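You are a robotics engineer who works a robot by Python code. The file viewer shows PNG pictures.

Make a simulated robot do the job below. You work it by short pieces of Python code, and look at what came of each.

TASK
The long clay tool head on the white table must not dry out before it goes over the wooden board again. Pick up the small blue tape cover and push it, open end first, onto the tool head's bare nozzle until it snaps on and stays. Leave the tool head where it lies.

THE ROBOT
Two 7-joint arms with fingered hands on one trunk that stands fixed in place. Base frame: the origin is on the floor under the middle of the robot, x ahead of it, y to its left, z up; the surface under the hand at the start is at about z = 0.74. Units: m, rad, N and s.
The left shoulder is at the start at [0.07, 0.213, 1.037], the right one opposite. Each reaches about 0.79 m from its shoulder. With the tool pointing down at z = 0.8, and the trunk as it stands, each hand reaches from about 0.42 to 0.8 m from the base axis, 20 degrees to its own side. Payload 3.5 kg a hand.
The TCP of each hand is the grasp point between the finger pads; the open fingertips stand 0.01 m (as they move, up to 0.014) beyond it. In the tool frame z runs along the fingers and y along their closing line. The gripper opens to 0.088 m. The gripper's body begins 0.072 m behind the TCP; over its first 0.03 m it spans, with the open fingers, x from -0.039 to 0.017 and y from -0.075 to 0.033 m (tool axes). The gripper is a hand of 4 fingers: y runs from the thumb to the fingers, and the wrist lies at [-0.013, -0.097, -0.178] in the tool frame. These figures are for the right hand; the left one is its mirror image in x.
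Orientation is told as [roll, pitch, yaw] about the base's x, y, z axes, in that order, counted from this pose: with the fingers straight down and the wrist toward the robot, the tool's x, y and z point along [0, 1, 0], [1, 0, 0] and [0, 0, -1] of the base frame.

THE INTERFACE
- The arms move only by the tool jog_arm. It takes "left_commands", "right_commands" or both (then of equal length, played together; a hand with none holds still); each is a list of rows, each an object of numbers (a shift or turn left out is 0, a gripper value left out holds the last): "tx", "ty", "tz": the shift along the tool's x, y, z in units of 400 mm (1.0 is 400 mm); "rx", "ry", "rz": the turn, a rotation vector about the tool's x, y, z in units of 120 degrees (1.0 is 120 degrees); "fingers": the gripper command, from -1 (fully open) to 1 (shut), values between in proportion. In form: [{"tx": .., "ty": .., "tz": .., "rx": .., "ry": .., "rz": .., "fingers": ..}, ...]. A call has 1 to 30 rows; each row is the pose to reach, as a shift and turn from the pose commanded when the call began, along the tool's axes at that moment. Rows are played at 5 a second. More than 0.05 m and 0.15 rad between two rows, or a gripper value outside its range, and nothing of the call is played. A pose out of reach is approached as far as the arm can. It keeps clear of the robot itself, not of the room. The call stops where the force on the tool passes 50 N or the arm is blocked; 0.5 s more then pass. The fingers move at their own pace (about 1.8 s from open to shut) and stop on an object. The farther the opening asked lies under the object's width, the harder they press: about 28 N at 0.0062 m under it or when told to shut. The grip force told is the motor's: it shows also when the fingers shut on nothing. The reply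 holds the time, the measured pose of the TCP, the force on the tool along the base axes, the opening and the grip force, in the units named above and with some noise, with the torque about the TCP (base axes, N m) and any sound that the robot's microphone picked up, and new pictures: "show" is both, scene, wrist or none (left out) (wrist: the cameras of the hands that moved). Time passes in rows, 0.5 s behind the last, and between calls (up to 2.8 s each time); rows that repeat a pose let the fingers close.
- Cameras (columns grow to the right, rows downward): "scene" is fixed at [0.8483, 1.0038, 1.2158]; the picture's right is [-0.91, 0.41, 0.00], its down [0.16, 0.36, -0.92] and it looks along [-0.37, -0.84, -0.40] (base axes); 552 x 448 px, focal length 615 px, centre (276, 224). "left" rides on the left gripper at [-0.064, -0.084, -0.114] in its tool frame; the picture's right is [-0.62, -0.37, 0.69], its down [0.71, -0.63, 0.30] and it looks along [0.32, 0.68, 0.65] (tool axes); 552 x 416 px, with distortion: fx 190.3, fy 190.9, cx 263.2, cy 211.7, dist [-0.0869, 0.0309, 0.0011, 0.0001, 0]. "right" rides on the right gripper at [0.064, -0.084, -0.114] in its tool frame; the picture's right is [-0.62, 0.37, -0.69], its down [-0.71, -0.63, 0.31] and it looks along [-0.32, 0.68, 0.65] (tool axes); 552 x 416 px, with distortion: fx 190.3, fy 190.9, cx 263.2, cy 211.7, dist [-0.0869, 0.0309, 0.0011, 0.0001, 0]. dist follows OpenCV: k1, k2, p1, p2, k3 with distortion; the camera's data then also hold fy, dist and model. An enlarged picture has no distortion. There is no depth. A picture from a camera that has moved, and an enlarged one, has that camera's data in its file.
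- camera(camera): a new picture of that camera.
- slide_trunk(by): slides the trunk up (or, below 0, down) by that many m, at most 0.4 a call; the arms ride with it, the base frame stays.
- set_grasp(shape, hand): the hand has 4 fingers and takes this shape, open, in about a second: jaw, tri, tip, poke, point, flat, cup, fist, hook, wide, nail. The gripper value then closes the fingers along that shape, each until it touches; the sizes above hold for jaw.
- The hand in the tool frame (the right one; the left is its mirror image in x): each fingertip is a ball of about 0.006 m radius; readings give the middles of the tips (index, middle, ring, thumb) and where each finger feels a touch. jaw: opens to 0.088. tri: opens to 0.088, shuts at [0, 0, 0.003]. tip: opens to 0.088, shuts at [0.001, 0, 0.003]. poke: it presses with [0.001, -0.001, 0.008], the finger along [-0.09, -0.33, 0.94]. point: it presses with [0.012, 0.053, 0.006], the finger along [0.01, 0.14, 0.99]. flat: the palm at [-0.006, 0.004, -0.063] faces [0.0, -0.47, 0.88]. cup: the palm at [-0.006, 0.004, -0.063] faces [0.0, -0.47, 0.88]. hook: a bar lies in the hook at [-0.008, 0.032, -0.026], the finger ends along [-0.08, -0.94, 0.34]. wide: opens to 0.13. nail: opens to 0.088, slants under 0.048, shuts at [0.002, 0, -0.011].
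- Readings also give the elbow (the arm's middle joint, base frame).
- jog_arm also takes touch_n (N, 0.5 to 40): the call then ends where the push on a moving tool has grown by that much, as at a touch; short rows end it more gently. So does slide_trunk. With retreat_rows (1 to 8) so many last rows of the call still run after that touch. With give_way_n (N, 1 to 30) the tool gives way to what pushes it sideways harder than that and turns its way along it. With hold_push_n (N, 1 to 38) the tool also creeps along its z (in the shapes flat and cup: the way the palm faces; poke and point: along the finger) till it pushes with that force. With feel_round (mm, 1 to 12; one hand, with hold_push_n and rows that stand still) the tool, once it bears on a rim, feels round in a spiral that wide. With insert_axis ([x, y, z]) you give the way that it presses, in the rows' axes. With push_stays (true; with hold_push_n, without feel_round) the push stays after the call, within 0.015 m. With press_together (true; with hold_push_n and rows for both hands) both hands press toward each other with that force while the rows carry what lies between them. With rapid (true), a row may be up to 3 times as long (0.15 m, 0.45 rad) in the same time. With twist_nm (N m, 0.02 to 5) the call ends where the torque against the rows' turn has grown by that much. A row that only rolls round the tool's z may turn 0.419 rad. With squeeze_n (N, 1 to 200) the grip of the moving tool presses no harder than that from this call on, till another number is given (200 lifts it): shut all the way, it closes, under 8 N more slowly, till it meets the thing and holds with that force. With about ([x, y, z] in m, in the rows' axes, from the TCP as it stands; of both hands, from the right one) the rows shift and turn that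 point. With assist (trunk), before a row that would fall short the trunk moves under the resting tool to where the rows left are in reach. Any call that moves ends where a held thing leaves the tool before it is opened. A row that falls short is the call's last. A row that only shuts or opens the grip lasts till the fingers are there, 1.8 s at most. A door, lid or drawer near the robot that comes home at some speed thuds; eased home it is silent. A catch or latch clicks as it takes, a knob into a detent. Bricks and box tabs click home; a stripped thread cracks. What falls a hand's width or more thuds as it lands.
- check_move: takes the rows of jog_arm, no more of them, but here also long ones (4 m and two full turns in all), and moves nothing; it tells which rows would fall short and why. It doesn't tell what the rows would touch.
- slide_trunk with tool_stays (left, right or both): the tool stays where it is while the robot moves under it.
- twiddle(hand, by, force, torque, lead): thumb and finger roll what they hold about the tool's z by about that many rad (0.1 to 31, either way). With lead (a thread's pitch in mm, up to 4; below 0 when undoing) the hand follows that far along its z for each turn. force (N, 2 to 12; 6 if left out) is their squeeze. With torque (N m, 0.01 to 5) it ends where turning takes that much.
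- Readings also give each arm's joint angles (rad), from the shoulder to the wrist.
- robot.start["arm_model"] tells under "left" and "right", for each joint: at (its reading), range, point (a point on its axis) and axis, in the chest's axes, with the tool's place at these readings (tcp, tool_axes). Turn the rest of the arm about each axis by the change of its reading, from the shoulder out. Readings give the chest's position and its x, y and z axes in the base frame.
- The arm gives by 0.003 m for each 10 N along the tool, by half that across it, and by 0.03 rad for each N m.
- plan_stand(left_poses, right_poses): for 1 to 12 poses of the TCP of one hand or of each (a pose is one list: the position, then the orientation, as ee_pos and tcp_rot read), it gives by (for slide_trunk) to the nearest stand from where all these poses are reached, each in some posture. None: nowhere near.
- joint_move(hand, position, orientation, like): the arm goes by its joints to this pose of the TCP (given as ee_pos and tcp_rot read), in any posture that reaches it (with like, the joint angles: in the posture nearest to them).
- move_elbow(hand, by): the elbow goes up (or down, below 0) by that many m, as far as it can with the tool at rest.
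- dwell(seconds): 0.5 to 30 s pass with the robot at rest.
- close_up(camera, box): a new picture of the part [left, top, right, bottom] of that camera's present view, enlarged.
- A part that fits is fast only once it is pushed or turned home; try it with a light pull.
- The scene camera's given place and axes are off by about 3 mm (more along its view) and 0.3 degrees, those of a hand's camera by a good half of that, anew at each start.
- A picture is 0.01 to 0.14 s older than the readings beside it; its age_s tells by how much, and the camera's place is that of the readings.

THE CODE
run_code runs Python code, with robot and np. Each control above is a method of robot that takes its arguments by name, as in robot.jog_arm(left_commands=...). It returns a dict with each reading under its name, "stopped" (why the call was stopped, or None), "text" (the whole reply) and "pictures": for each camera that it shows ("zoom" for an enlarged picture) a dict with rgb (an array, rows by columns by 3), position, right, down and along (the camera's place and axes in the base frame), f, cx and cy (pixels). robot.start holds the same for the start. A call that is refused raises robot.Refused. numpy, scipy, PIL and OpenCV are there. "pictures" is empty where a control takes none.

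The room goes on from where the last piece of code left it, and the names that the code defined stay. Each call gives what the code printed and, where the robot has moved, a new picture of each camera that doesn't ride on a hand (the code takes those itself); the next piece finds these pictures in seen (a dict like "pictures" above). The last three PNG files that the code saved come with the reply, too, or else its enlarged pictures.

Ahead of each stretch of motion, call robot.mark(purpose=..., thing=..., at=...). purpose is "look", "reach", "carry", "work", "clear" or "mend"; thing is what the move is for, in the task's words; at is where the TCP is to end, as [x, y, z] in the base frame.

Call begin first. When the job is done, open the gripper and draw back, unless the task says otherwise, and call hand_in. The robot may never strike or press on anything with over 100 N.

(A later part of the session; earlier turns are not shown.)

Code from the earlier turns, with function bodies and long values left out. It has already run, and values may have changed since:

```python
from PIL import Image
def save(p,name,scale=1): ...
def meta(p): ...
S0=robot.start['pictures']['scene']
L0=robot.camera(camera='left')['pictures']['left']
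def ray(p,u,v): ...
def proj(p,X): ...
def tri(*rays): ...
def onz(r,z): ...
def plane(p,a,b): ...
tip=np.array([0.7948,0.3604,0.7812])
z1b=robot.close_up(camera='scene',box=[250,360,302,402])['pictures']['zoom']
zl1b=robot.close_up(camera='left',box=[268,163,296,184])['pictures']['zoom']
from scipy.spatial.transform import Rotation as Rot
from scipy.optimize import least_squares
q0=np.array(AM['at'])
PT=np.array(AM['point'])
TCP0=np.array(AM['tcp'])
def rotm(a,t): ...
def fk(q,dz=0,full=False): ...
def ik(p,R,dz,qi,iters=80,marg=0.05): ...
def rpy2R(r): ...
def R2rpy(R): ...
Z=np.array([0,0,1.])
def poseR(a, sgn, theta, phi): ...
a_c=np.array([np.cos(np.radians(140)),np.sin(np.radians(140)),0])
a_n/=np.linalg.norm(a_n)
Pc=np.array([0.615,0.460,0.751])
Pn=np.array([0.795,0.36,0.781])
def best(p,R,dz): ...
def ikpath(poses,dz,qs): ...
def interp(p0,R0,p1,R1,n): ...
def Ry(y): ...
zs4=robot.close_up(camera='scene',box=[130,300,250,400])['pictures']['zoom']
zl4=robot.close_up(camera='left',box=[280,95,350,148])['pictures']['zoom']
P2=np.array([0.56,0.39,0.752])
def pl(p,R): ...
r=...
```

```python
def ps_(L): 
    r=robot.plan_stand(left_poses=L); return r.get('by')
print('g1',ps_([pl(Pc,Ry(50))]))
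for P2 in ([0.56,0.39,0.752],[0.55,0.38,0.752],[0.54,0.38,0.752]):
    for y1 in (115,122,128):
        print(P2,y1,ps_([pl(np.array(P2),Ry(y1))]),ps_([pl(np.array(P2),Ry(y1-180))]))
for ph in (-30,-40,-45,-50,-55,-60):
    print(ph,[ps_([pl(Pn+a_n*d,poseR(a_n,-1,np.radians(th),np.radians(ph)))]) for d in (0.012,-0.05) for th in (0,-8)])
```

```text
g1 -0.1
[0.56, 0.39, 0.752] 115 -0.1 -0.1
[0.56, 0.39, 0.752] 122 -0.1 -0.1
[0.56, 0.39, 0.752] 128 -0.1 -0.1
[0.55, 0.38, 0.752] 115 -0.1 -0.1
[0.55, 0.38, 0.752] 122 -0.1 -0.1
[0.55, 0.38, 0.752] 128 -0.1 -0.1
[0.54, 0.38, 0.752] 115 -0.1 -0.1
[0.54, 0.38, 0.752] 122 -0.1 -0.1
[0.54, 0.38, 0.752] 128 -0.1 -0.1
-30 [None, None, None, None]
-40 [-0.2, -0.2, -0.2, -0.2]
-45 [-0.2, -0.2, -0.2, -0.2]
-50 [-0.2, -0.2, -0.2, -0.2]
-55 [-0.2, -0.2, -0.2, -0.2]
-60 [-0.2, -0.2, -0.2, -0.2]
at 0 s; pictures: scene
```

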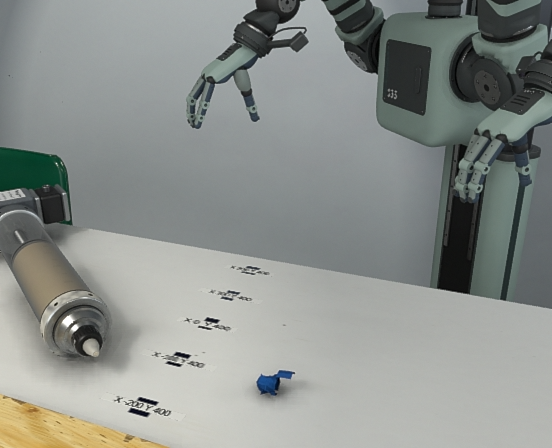

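```python
def rows_from(p0,R0,poses,f=None):
    out=[]
    for i,(p,R) in enumerate(poses):
        t=R0.T@(np.array(p)-p0)/0.4; rv=Rot.from_matrix(R0.T@R).as_rotvec()/np.radians(120)
        d=dict(tx=float(t[0]),ty=float(t[1]),tz=float(t[2]),rx=float(rv[0]),ry=float(rv[1]),rz=float(rv[2]))
        if f is not None:
            fi=f[i] if hasattr(f,'__len__') else f
            if fi is not None: d['fingers']=float(fi)
        out.append(d)
    return out
p_s=np.array(robot.start['left_ee_pos']);R_s=rpy2R(robot.start['left_tcp_rot'])
P2=np.array([0.555,0.385,0.752])
keys=[(Pc+Z*.05,Ry(50)),(Pc,Ry(50)),(P2,Ry(122)),(P2+Z*.04,Ry(32)),(P2,Ry(-58)),(Pn-a_n*.05,poseR(a_n,-1,0,np.radians(-45))),(Pn+a_n*.012,poseR(a_n,-1,0,np.radians(-45)))]
r=robot.check_move(left_commands=rows_from(p_s,R_s,keys));print(r['text'])
for dz in (-0.1,-0.13,-0.16,-0.2):
    for ph in (-40,-45,-50):
        q,e=ik(Pn+a_n*.012,poseR(a_n,-1,0,np.radians(ph)),dz,[1.86,0.21,-0.12,0.88,-0.1,0.41,0.])
        # reach margin straight ahead
        m=0
        while ik(Pn+a_n*.012+np.array([m+0.002,0,0]),poseR(a_n,-1,0,np.radians(ph)),dz,q)[1]<1e-3: m+=0.002
        print(dz,ph,np.round(q,2),round(m,3))
```

```text
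every row is in reach
left fingertips at the last pose, as now bent (base frame): [[0.832, 0.35, 0.816], [0.831, 0.364, 0.816], [0.827, 0.377, 0.818], [0.762, 0.344, 0.746]]
-0.1 -40 [ 1.86  0.19 -0.11  0.87 -0.07  0.36  0.01] 0.034
-0.1 -45 [ 1.85  0.2  -0.1   0.9  -0.08  0.49  0.  ] 0.038
-0.1 -50 [ 1.82  0.2  -0.1   0.91 -0.08  0.61 -0.  ] 0.04
-0.13 -40 [ 1.94  0.19 -0.12  0.91 -0.08  0.32  0.  ] 0.038
-0.13 -45 [ 1.92  0.19 -0.11  0.94 -0.08  0.46 -0.  ] 0.042
-0.13 -50 [ 1.9   0.2  -0.11  0.96 -0.08  0.59 -0.01] 0.044
-0.16 -40 [ 2.    0.19 -0.13  0.93 -0.08  0.28  0.  ] 0.04
-0.16 -45 [ 1.99  0.19 -0.12  0.97 -0.08  0.42 -0.01] 0.046
-0.16 -50 [ 1.97  0.19 -0.12  1.   -0.08  0.55 -0.01] 0.048
-0.2 -40 [ 2.08  0.18 -0.14  0.93 -0.08  0.21 -0.  ] 0.04
-0.2 -45 [ 2.07  0.19 -0.13  0.98 -0.08  0.35 -0.01] 0.046
-0.2 -50 [ 2.06  0.19 -0.13  1.02 -0.08  0.49 -0.02] 0.05
at 0 s; pictures: scene
```

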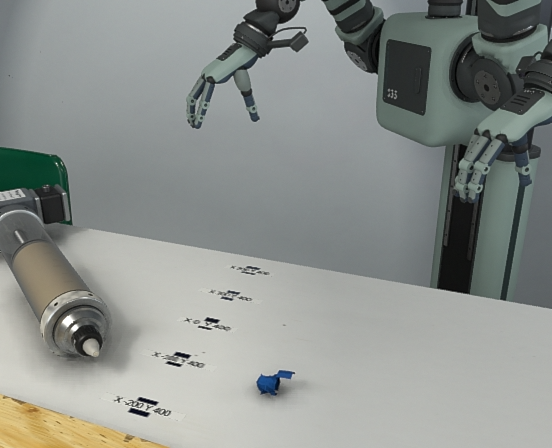

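```python
def fo(w): return float(np.clip(1-2*w/0.088,-1,1))
def meas(r): return np.array(r['left_ee_pos']),rpy2R(r['left_tcp_rot'])
def smooth(p0,R0,p1,R1,vmax=0.042,wmax=0.135,nmin=2):
    d=np.linalg.norm(p1-p0); rv=Rot.from_matrix(R1@R0.T).as_rotvec(); a=np.linalg.norm(rv)
    n=nmin
    while True:
        w=np.minimum(1,np.minimum(np.arange(1,n+1),np.arange(n,0,-1))/2.5); s=np.cumsum(w)/w.sum()
        m=(w/w.sum()).max()
        if m*d<=vmax and m*a<=wmax: break
        n+=1
    return [(p0+(p1-p0)*t,Rot.from_rotvec(rv*t).as_matrix()@R0) for t in s]
def brief(r):
    for k in ('stopped','clock','left_ee_pos','left_tcp_rot','left_force','left_wrist_torque','left_opening','left_grip_force','left_fingertips','left_joint angles'): print(k,r.get(k))
    ex=[l for l in r['text'].split('\n') if not l.startswith(('left_ee','left_tcp','left_force','left_wrist','left_open','left_grip','left_shape','left_fingertips','left_joint','left_elbow','right_','clock','chest axes','trunk travel'))]
    print('|'.join(ex))
C={}
def go(poses,f=None,**kw):
    r=robot.jog_arm(left_commands=rows_from(C['p'],C['R'],poses,f),**kw)
    if r['stopped']: C['p'],C['R']=meas(r)
    else: C['p'],C['R']=np.array(poses[-1][0]),poses[-1][1]
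    C['r']=r
    return r
pre=np.array([0.615,0.460,0.80])
robot.mark(purpose='reach',thing='blue tape cover',at=[0.615,0.460,0.752])
r=robot.set_grasp(shape='tri',hand='left')
r=robot.slide_trunk(by=-0.10); brief(r)
C['p'],C['R']=meas(r)
path=smooth(C['p'],C['R'],pre,Ry(50))
r=go(path,fo(0.05),show='wrist'); brief(r)
L1=r['pictures']['left']; save(L1,'L1.png',2)
u,v=proj(L1,Pc); print(u,v)
zl5=robot.close_up(camera='left',box=[int(u-45),int(v-35),int(u+45),int(v+35)])['pictures']['zoom']; save(zl5,'zl5.png',2)
```

```text
stopped None
clock 2.7
left_ee_pos [0.3176, 0.4632, 0.859]
left_tcp_rot [-0.002, 0.002, -0.001]
left_force [0.2, 0.1, -0.1]
left_wrist_torque [-0.04, 0.0, -0.01]
left_opening 0.0863
left_grip_force 0.1
left_fingertips [[-0.0075, 0.0497, 0.0024], [0.007, 0.0501, 0.0033], [0.0213, -0.0059, -0.0465], [0.0, -0.0499, 0.0015]]
left_joint angles [2.786, 0.11, -1.407, 2.166, -1.058, -0.34, -0.747]
chest position: [0.0027, 0.0021, 0.9374]
stopped None
clock 5.8
left_ee_pos [0.6132, 0.4613, 0.8017]
left_tcp_rot [0.003, -0.002, 0.873]
left_force [0.2, -0.2, 0.4]
left_wrist_torque [0.01, -0.03, -0.01]
left_opening 0.0494
left_grip_force 0.0
left_fingertips [[-0.0069, 0.029, 0.0041], [0.0069, 0.0311, 0.0029], [0.0207, -0.0065, -0.0464], [-0.0004, -0.0323, 0.0034]]
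left_joint angles [2.152, -0.056, -0.836, 1.283, -0.386, -0.407, 0.859]
left joints allow a turn about the tool's z of: [1.222, -1.047]|chest position: [0.0028, 0.001, 0.9379]
309.1668937335772 254.7048007336012
at 6 s; pictures: scene, L1.png, zl5.png
```

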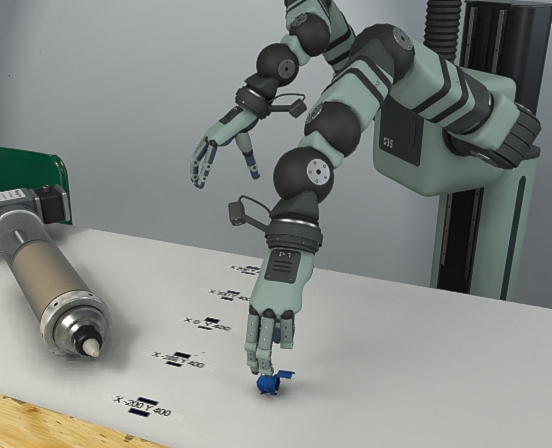

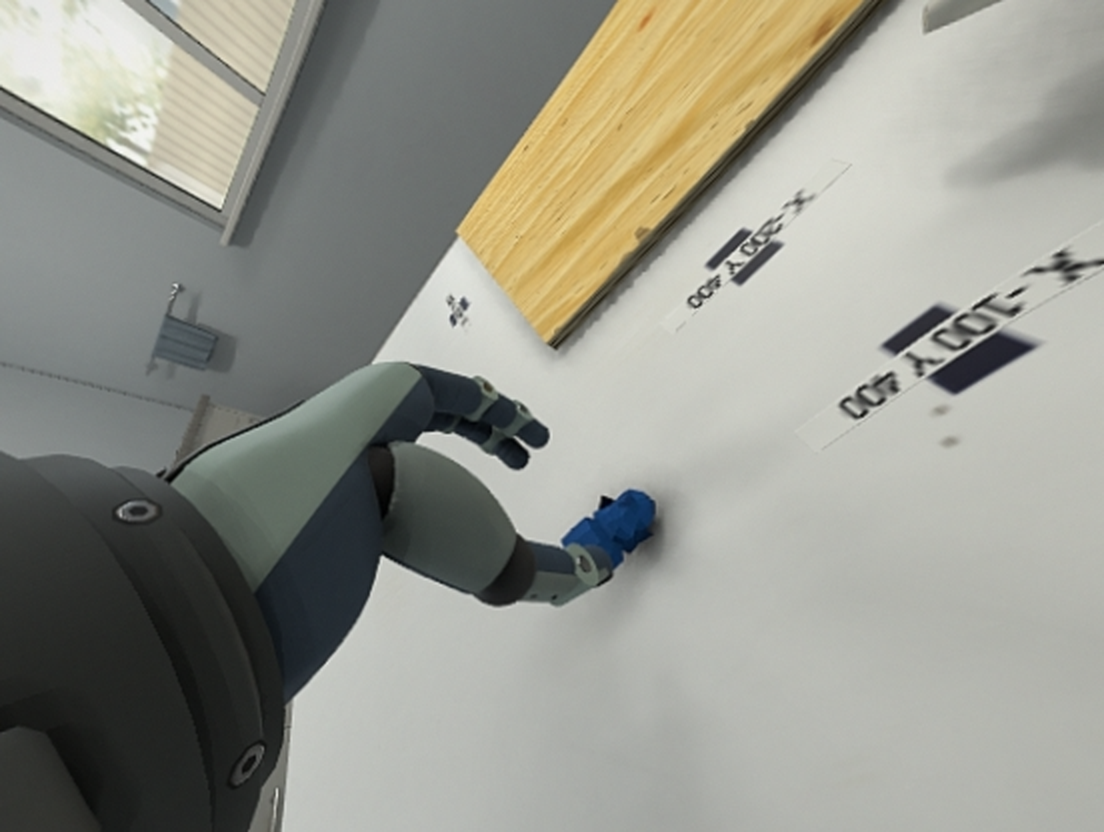

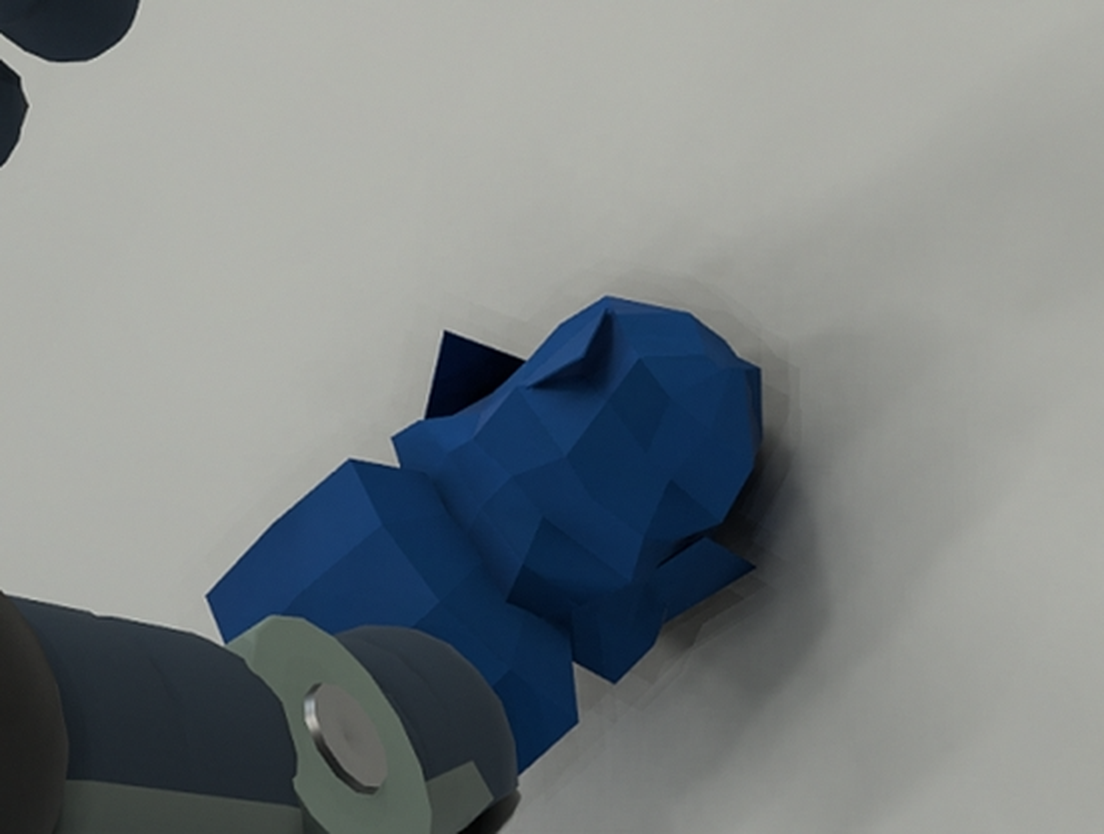

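```python
def r2(p,u,v): return ray(p,(u+.5)/2-.5,(v+.5)/2-.5)
for nm,rs_ in [('flap far',[r2(z1b,868,413),r2(zl1b,386,591),r2(zl5,206,597)]),('flap near',[r2(z1b,556,368),r2(zl1b,400,445),r2(zl5,351,459)]),
   ('spike',[r2(z1b,236,288),r2(zl5,610,311)]),('spike3',[r2(z1b,236,288),r2(zl5,610,311),r2(zl1b,514,279)]),('low spike',[r2(z1b,222,742),r2(zl1b,477,275)]),
   ('side spike',[r2(zl5,756,568),r2(zl1b,697,406)]),('flare',[r2(zl5,444,330),r2(zl1b,408,415),r2(z1b,522,654)]),('flap near2',[r2(zl5,578,722),r2(zl1b,637,418)]),('flap far2',[r2(z1b,967,307),r2(zl1b,626,569)]),('end',[r2(z1b,132,458),r2(zl5,690,313)])]:
    print(nm,tri(*rs_))
from PIL import ImageDraw
def circle(c,a,rad,n=40):
    a=a/np.linalg.norm(a);e1=np.cross(a,Z);e1/=np.linalg.norm(e1);e2=np.cross(a,e1)
    return [c+rad*(np.cos(t)*e1+np.sin(t)*e2) for t in np.linspace(0,2*np.pi,n+1)]
def overlay(p,curves,s=2):
    im=Image.fromarray(np.asarray(p['rgb']).astype(np.uint8));im=im.resize((im.width*s,im.height*s),Image.LANCZOS);d=ImageDraw.Draw(im)
    for cv,col in curves:
        pts=[tuple((proj(p,X)+.5)*s-.5) for X in cv]; d.line(pts,fill=col,width=1)
    return im
def cover_curves(c,a,r=0.011):
    return [(circle(c+a*0.011,a,r),'red'),(circle(c,a,r),'yellow'),(circle(c-a*0.011,a,r*.8),'lime'),([c-a*.02,c+a*.035],'white'),(circle(c+a*0.030,a,0.018),'orange')]
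cc=np.array([0.6148,0.4598,0.7495])
for i,p in enumerate((z1b,zl1b,zl5)): overlay(p,cover_curves(cc,a_c)).save(f'o{i}.png')
```

```text
flap far (array([0.5947, 0.4793, 0.7659]), [0.0006248979638964503, 0.0008009739942111578, 0.0008728893868409458])
flap near (array([0.6085, 0.4683, 0.7655]), [0.0005015503301400724, 0.0009124157105546725, 0.0008986806875915288])
spike (array([0.622 , 0.4501, 0.7614]), [0.001807585141528199, 0.0018075851415282696])
spike3 (array([0.6214, 0.4496, 0.7602]), [0.0016635853069554426, 0.00236900106671633, 0.0013505350810206636])
low spike (array([0.6314, 0.4587, 0.747 ]), [0.008332028443066372, 0.008332028443066403])
side spike (array([0.6074, 0.4464, 0.7388]), [0.0008009864161063748, 0.0008009864161063508])
flare (array([0.6185, 0.4707, 0.7545]), [0.0022569753597715034, 0.005447473578881379, 0.00698384211058509])
flap near2 (array([0.5931, 0.4492, 0.7569]), [0.0007714040839354326, 0.0007714040839356353])
flap far2 (array([0.5805, 0.4614, 0.7558]), [0.000546866506816214, 0.0005468665068161917])
end (array([0.6258, 0.4488, 0.7504]), [0.00013322775439675308, 0.0001332277543968599])
at 6 s; pictures: o0.png, o1.png, o2.png
```

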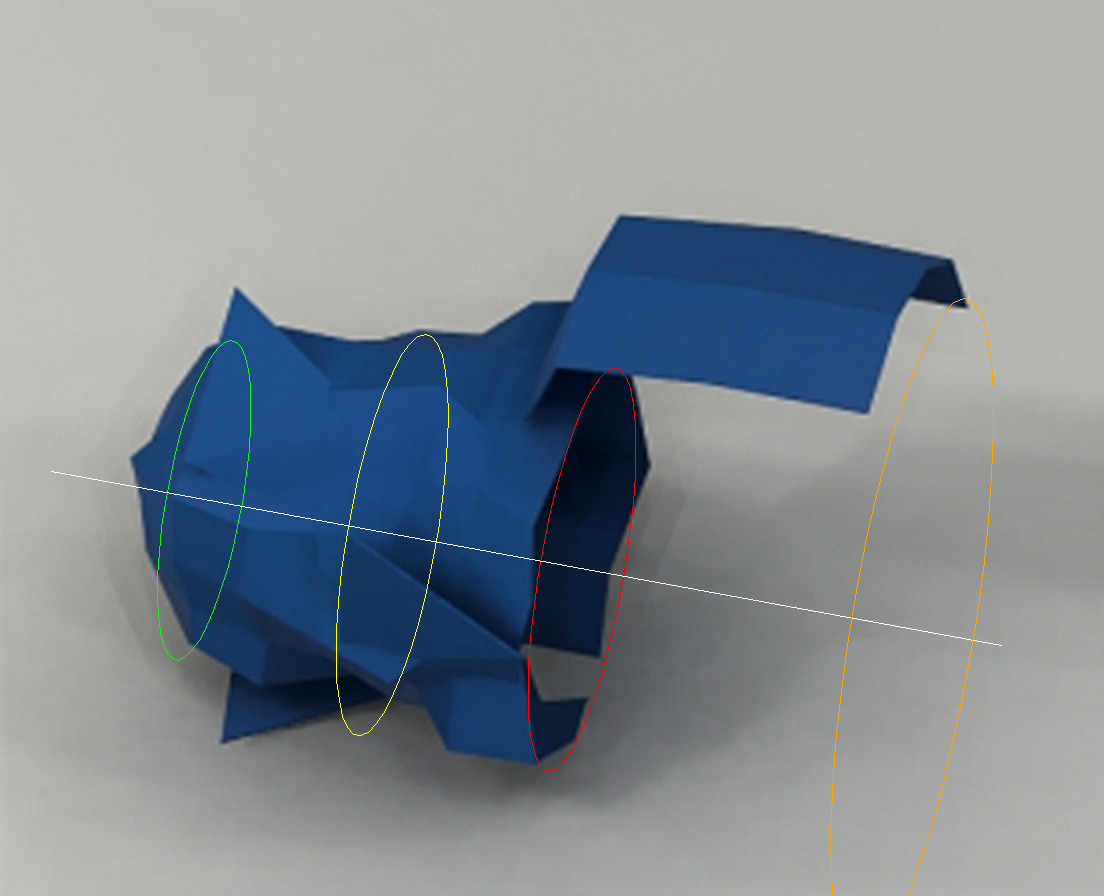

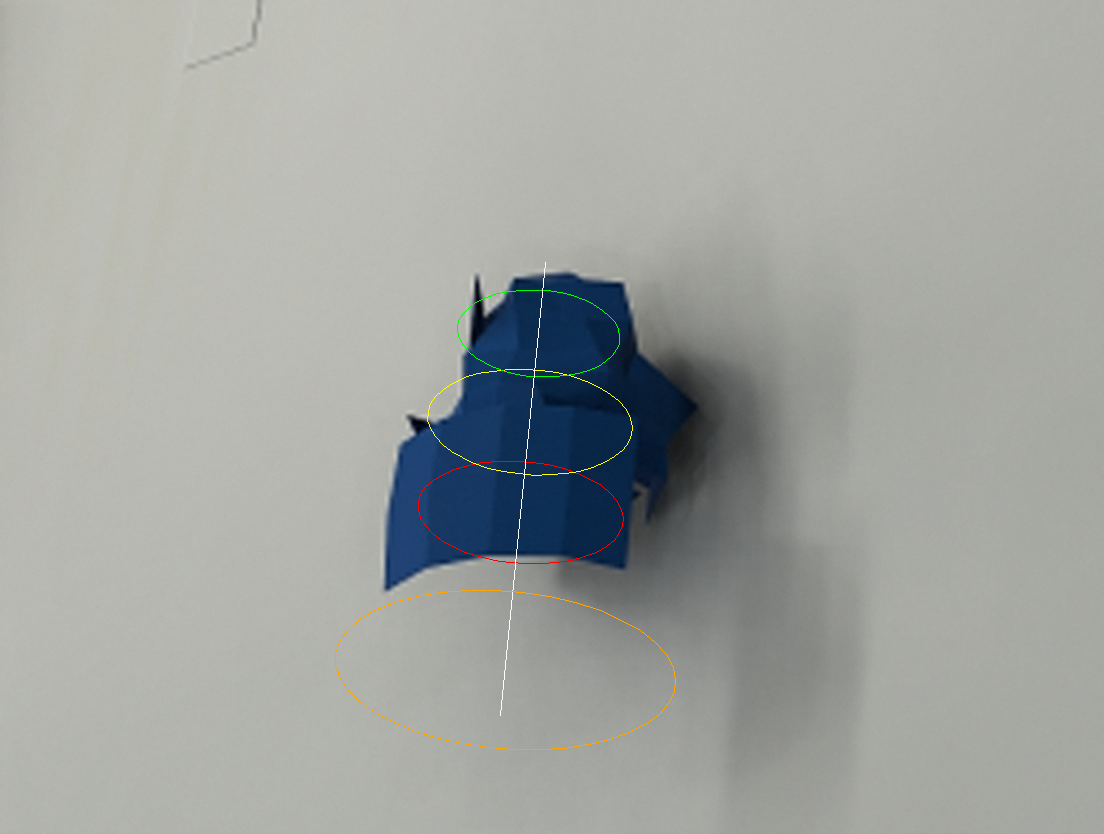

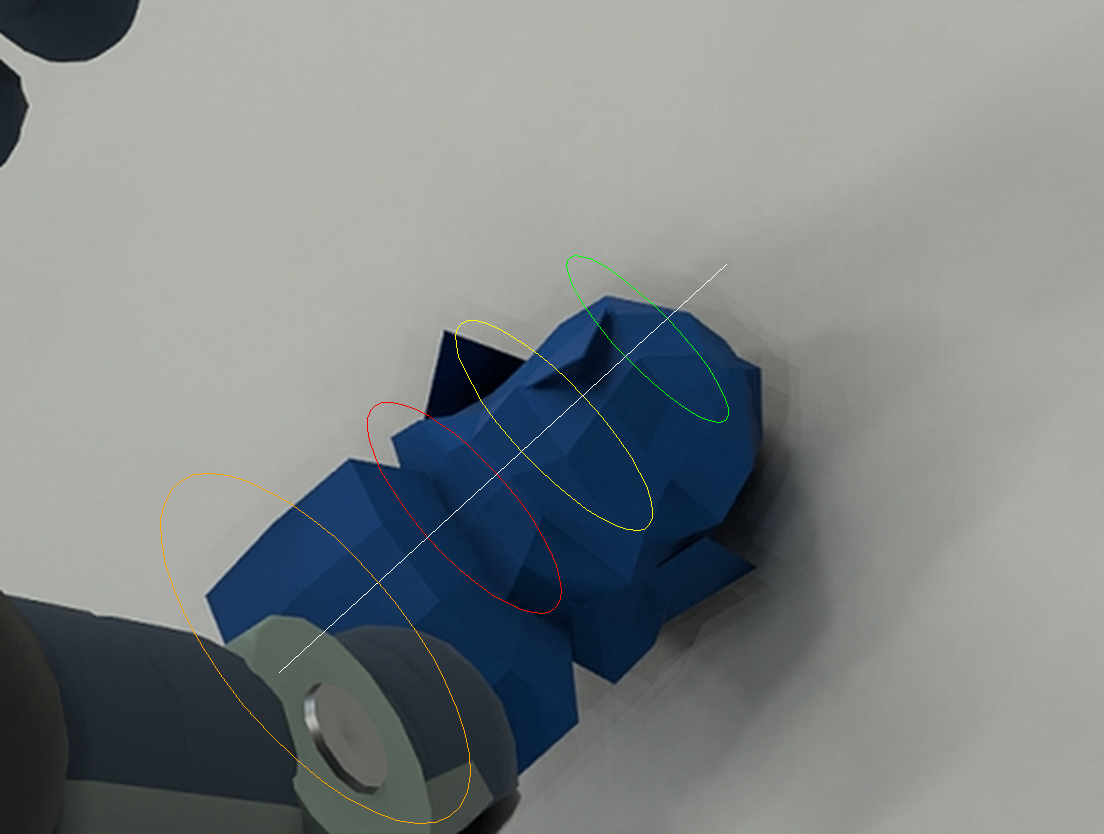

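```python
cc=np.array([0.6139,0.4562,0.7485])
def cover_curves(c,a,r=0.0105):
    return [(circle(c+a*0.0127,a,r),'red'),(circle(c,a,r),'yellow'),(circle(c-a*0.009,a,r*.85),'lime'),([c-a*.013,c+a*.035],'white'),(circle(c+a*0.031,a,0.018),'orange')]
ims=[overlay(p,cover_curves(cc,a_c)) for p in (z1b,zl1b,zl5)]
for i,im in enumerate(ims): im.save(f'o{i}.png')
r=robot.camera(camera='left'); print(r.keys()); print(r['text'])
print(meta(r['pictures']['left']),meta(L1),meta(zl5))
```

```text
dict_keys(['stopped', 'text', 'taken', 'pictures'])
taken
{'position': array([0.6088, 0.3561, 0.9157]), 'right': array([ 0.2392, -0.6798, -0.6933]), 'down': array([-0.9519, -0.0234, -0.3055]), 'along': array([ 0.1915,  0.7331, -0.6526]), 'f': 190.3, 'cx': 263.2, 'cy': 211.7, 'fy': 190.9, 'dist': array([-0.0869,  0.0309,  0.0011,  0.0001,  0.    ]), 'model': 'radial', 'age_s': 0.029} {'position': array([0.6088, 0.3561, 0.9157]), 'right': array([ 0.2392, -0.6798, -0.6933]), 'down': array([-0.9519, -0.0234, -0.3055]), 'along': array([ 0.1915,  0.7331, -0.6526]), 'f': 190.3, 'cx': 263.2, 'cy': 211.7, 'fy': 190.9, 'dist': array([-0.0869,  0.0309,  0.0011,  0.0001,  0.    ]), 'model': 'radial', 'age_s': 0.029} {'position': array([0.6088, 0.3561, 0.9157]), 'right': array([ 0.2392, -0.6798, -0.6933]), 'down': array([-0.9519, -0.0234, -0.3055]), 'along': array([ 0.1915,  0.7331, -0.6526]), 'f': 1102.2, 'cx': 2.7, 'cy': -42.3, 'age_s': 0.029}
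at 6 s; pictures: o0.png, o1.png, o2.png
```

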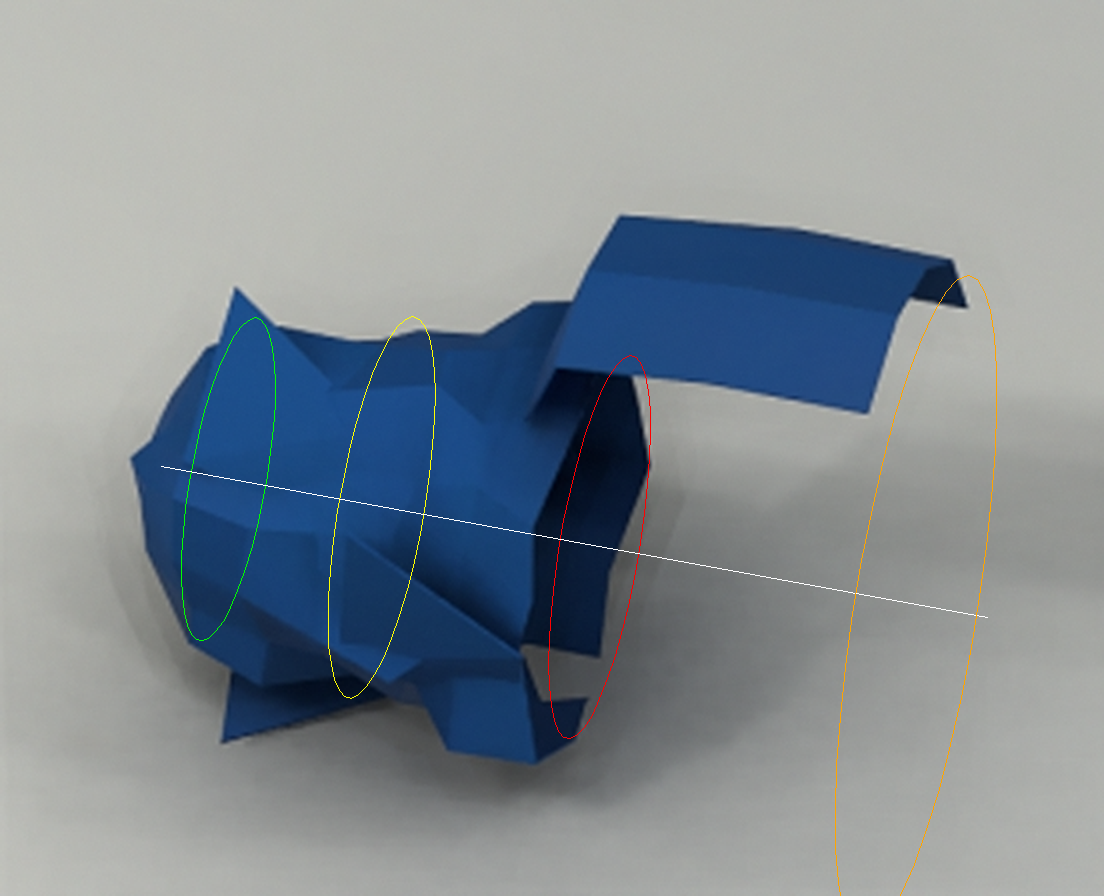

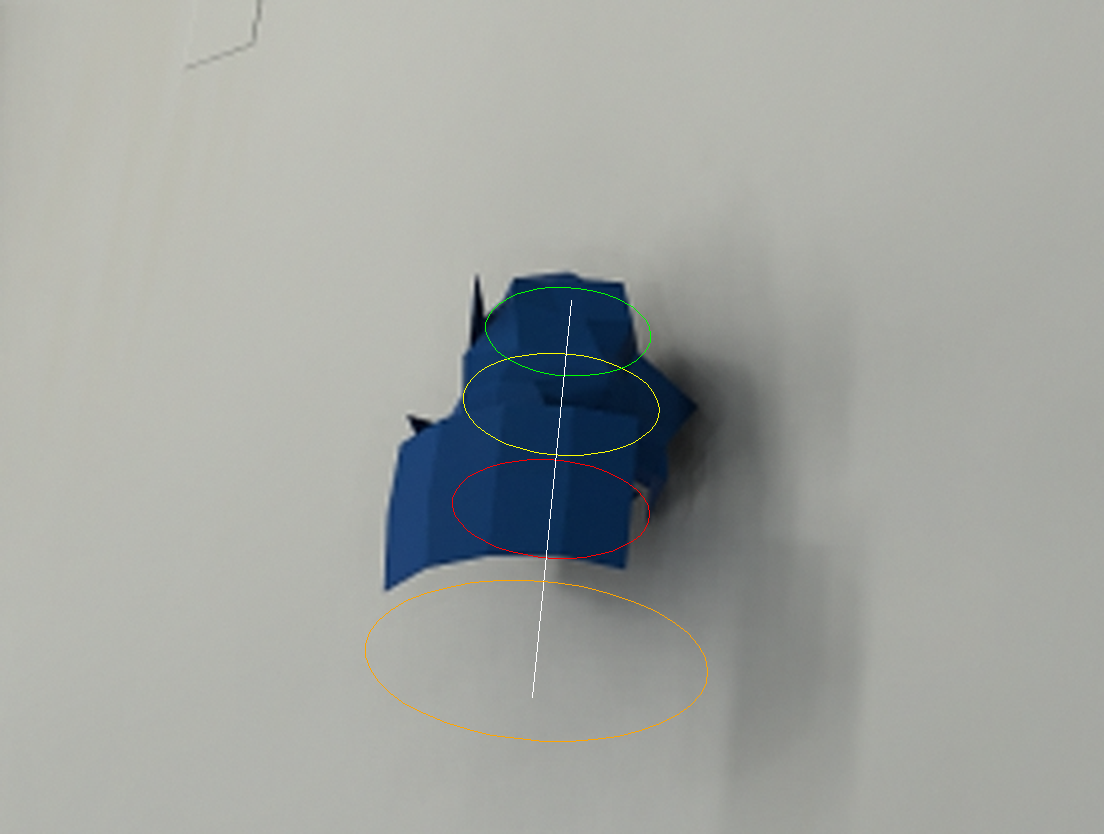

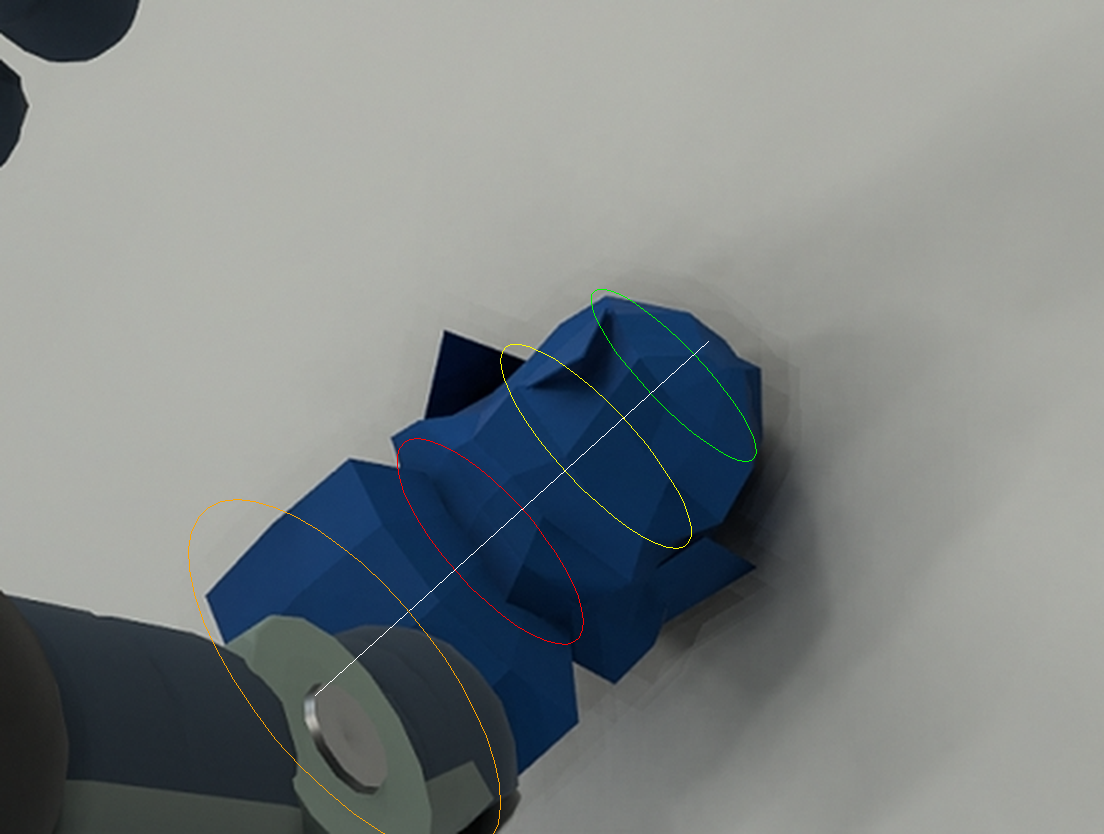

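```python
C['p'],C['R']=meas(C['r'])
G1=np.array([0.6139,0.4562,0.7515])
robot.mark(purpose='reach',thing='blue tape cover',at=[float(v) for v in G1])
path=smooth(C['p'],C['R'],G1,Ry(50),vmax=0.016)
n=len(path)
r=go(path+[path[-1]],[fo(0.042)]*n+[1.0],squeeze_n=8,show='wrist'); brief(r)
L2=r['pictures']['left']; save(L2,'L2.png',2)
u,v=proj(L2,cc)
zl6=robot.close_up(camera='left',box=[int(u-60),int(v-45),int(u+60),int(v+45)])['pictures']['zoom']; save(zl6,'zl6.png',2)
zs6=robot.close_up(camera='scene',box=[230,345,322,420])['pictures']['zoom']; save(zs6,'zs6.png',2)
```

```text
stopped None
clock 8.7
left_ee_pos [0.615, 0.4547, 0.7525]
left_tcp_rot [0.001, -0.001, 0.872]
left_force [0.8, -0.6, -0.4]
left_wrist_torque [-0.01, -0.02, 0.01]
left_opening 0.0046
left_grip_force 6.9
left_fingertips [[-0.0079, 0.0069, 0.0057], [0.0067, 0.0115, 0.0037], [0.0207, -0.0065, -0.0464], [0.0002, -0.015, 0.0031]]
left_joint angles [2.066, -0.061, -0.796, 1.302, -0.332, -0.318, 0.881]
left_touch: [[-0.0056, 0.006, -0.0008], [0.007, 0.0062, 0.003], -, [0.0028, -0.0112, 0.0017]]|left joints allow a turn about the tool's z of: [1.222, -1.047]|chest position: [0.0028, 0.001, 0.9379]
at 9 s; pictures: scene, L2.png, zl6.png, zs6.png
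```

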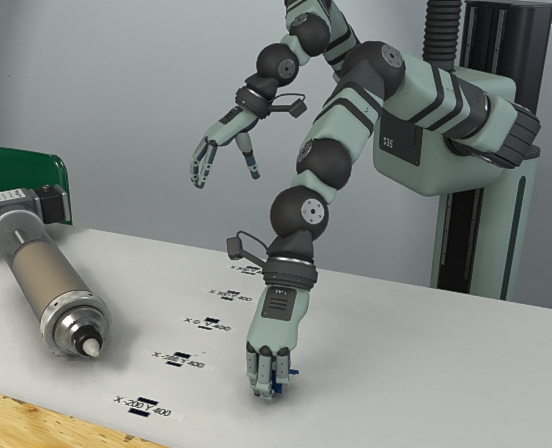

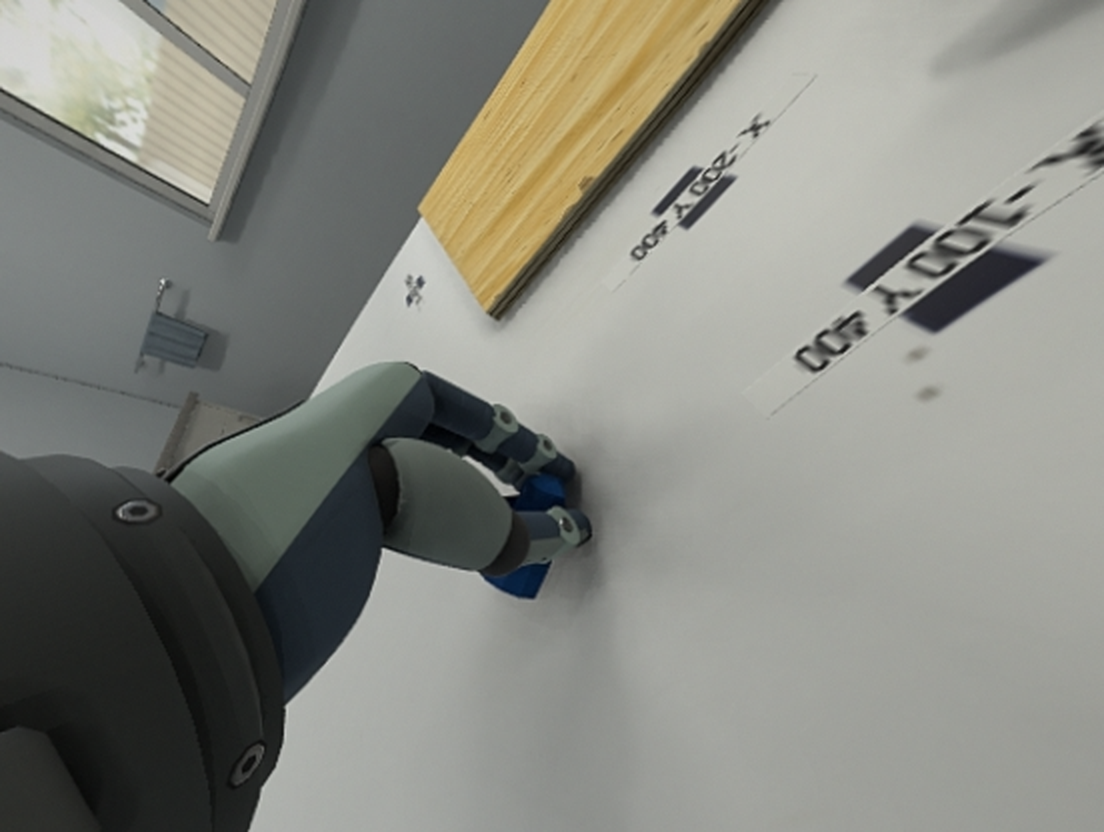

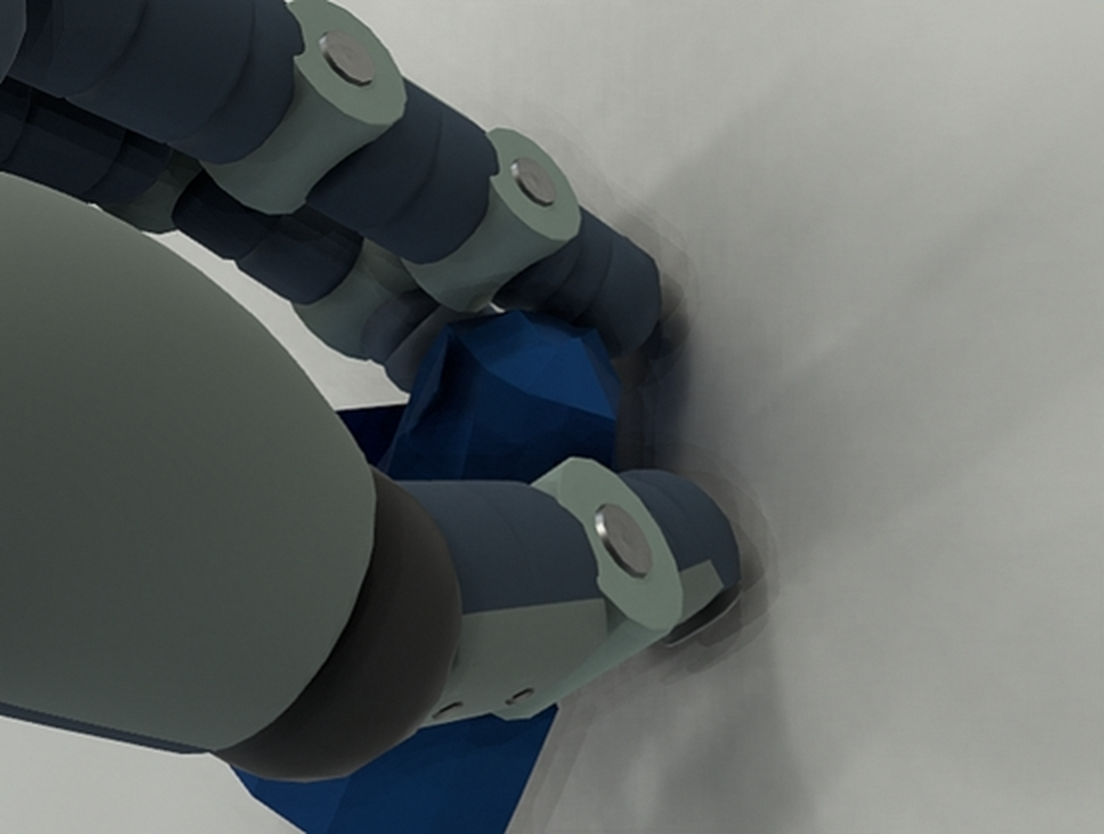

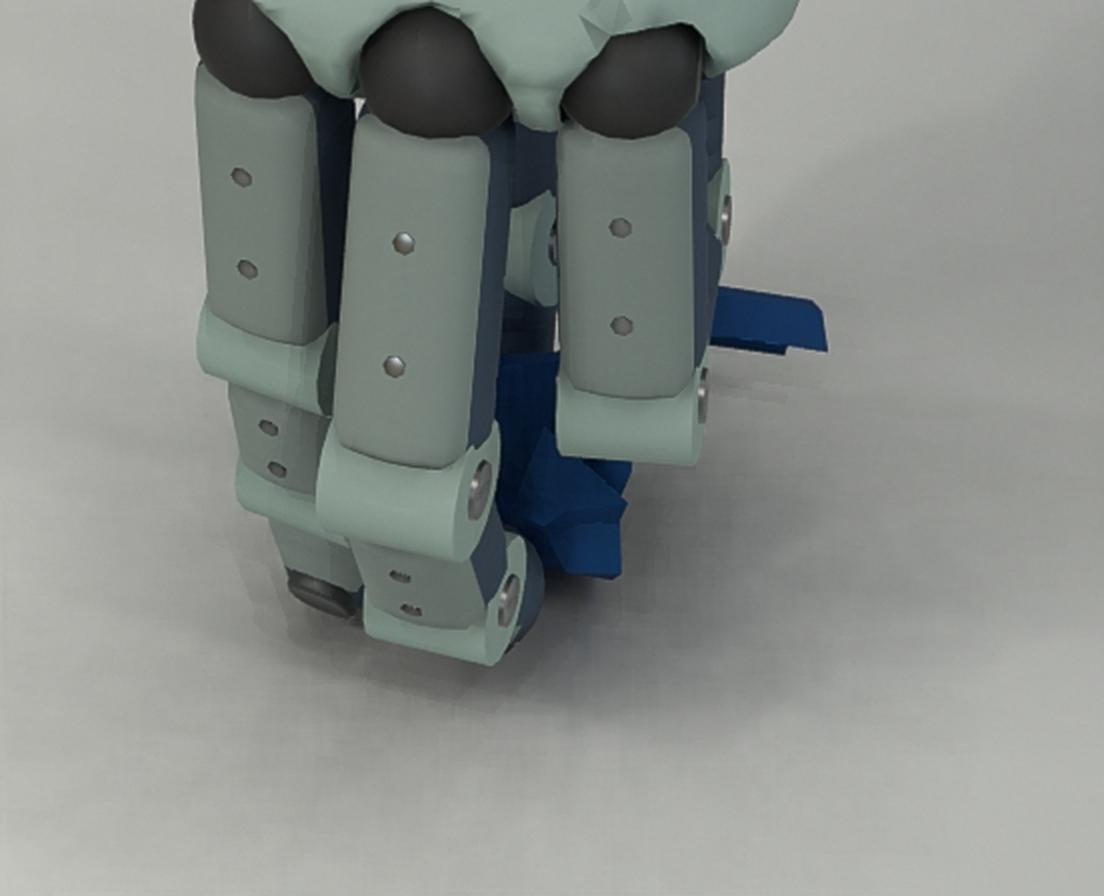

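```python
L2b=robot.camera(camera='left')['pictures']['left']
zl7=robot.close_up(camera='left',box=[215,225,315,305])['pictures']['zoom']
zs7=robot.close_up(camera='scene',box=[250,360,312,410])['pictures']['zoom']
save(zl7,'zl7.png',2);save(zs7,'zs7.png',2)
R1=robot.camera(camera='right')['pictures']['right'];print(proj(R1,cc),proj(R1,tip)); save(R1,'R1.png',2)
```

```text
[-205.7414 -204.7443] [176.0885  24.3949]
at 9 s; pictures: zl7.png, zs7.png, R1.png
```

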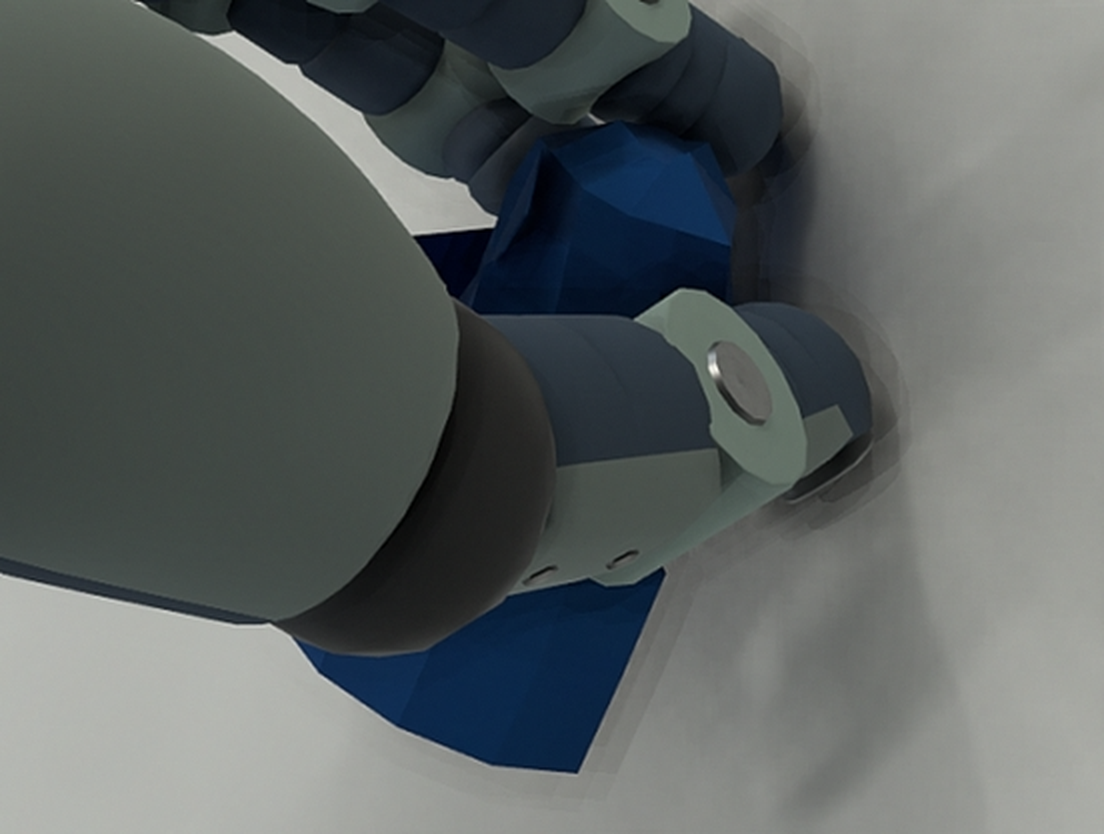

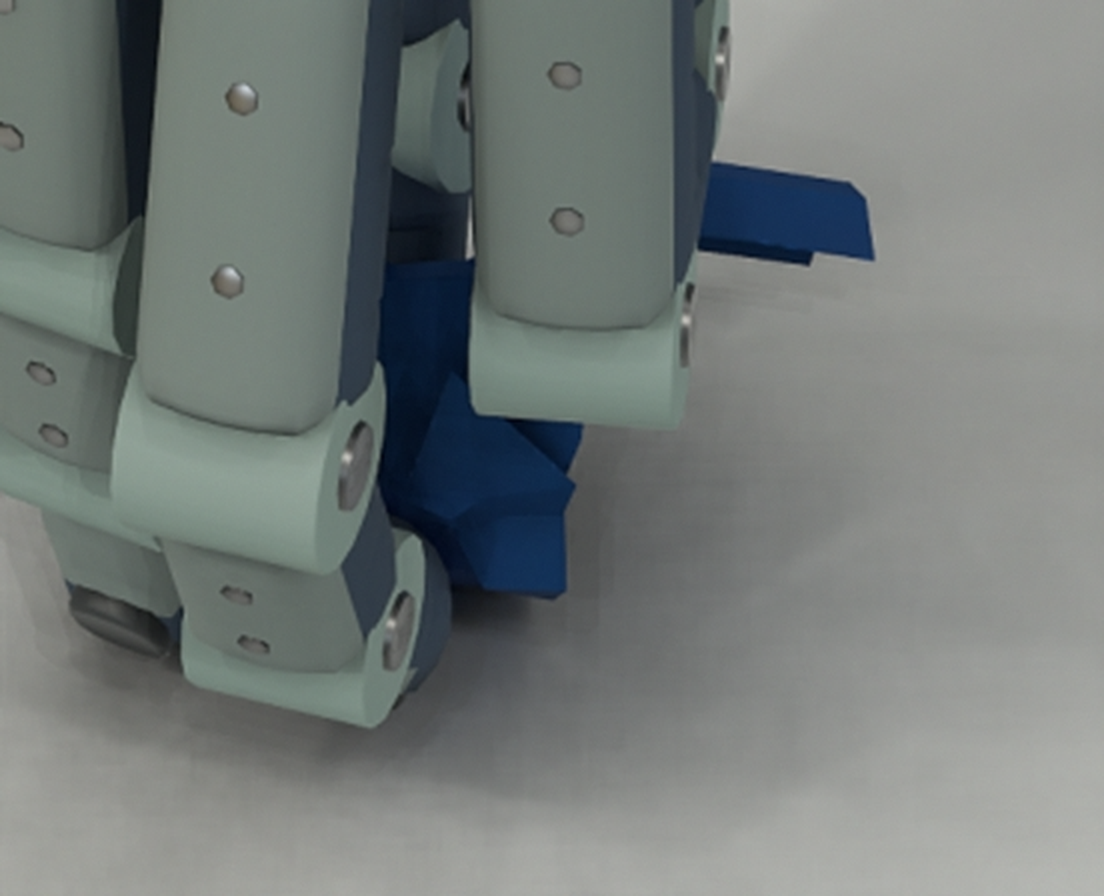

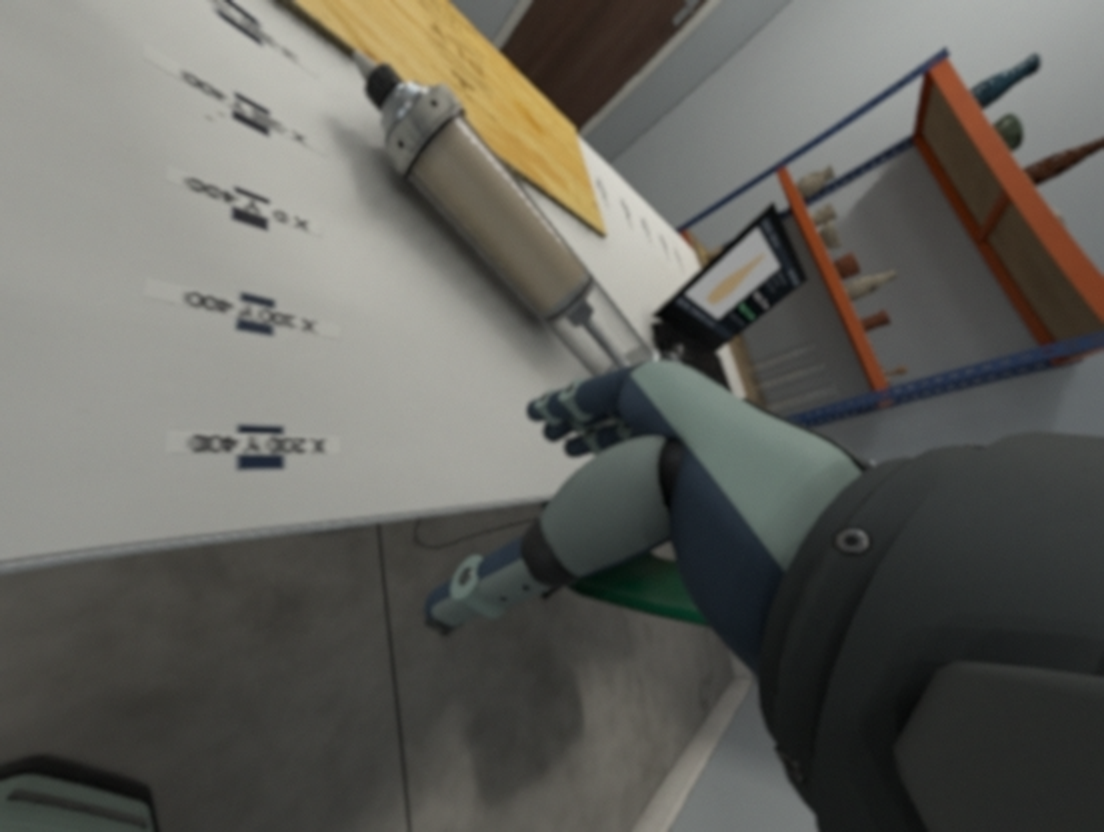

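```python
def frame(a):
    a=a/np.linalg.norm(a);y=np.cross(Z,a);y/=np.linalg.norm(y);return np.c_[a,y,np.cross(a,y)]
Rc0=frame(a_c); cc=np.array([0.6139,0.4562,0.7483])
W={'F1':(0.5947,0.4793,0.7659),'F2':(0.6085,0.4683,0.7655),'F3':(0.5935,0.4495,0.7567),'F4':(0.5805,0.4614,0.7558),'S':(0.6215,0.4497,0.7608),'E':(0.6258,0.4488,0.7504)}
M={k:Rc0.T@(np.array(v)-cc) for k,v in W.items()};print(M)
def fitpose(obs,c0,R0):
    def res(x):
        R=Rot.from_rotvec(x[3:]).as_matrix()@R0;c=c0+x[:3];o=[]
        for k,(O,d) in obs: o+=list(np.cross(c+R@M[k]-O,d))
        return np.r_[o,x[3:]*2e-4]
    s=least_squares(res,np.zeros(6));x=s.x
    R=Rot.from_rotvec(x[3:]).as_matrix()@R0
    return c0+x[:3],R,np.linalg.norm(s.fun[:-3].reshape(-1,3),axis=1)
def desc(c,R):
    a=R[:,0];F=frame(a);rl=np.degrees(np.arctan2((F.T@R)[2,1],(F.T@R)[1,1]))
    print('centre',c,'heading',round(np.degrees(np.arctan2(a[1],a[0])),1),'pitch up',round(np.degrees(np.arcsin(a[2])),1),'roll',round(rl,1))
obs=[('F4',r2(zl7,578,773)),('F3',r2(zl7,665,569)),('S',r2(zl7,541,149)),('F4',r2(zs7,811,265)),('F1',r2(zs7,875,260))]
c1,Rc1,e=fitpose(obs,cc,Rc0);print(e);desc(c1,Rc1)
def model_curves(c,R):
    a=R[:,0];return cover_curves(c,a)[:4]+[([c+R@M[k] for k in ('F1','F2','F3','F4','F1')],'magenta')]
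overlay(zl7,model_curves(c1,Rc1)).save('o0.png');overlay(zs7,model_curves(c1,Rc1)).save('o1.png')
p,R=meas(C['r']);print(R.T@(c1-p),R.T@Rc1)
```

```text
{'F1': array([ 0.0296, -0.0054,  0.0176]), 'F2': array([ 0.0119, -0.0058,  0.0172]), 'F3': array([0.0113, 0.0182, 0.0084]), 'F4': array([0.0289, 0.0175, 0.0075]), 'S': array([-0.01  ,  0.0001,  0.0125]), 'E': array([-0.0139, -0.002 ,  0.0021])}
[0.0017 0.001  0.0022 0.0009 0.0006]
centre [0.6098 0.46   0.7495] heading 159.7 pitch up -9.3 roll -12.2
[0.0074 0.0007 0.003 ] [[ 0.9286 -0.3628  0.0776]
 [-0.3341 -0.9087 -0.2503]
 [ 0.1614  0.2065 -0.965 ]]
at 9 s; pictures: o0.png, o1.png
```

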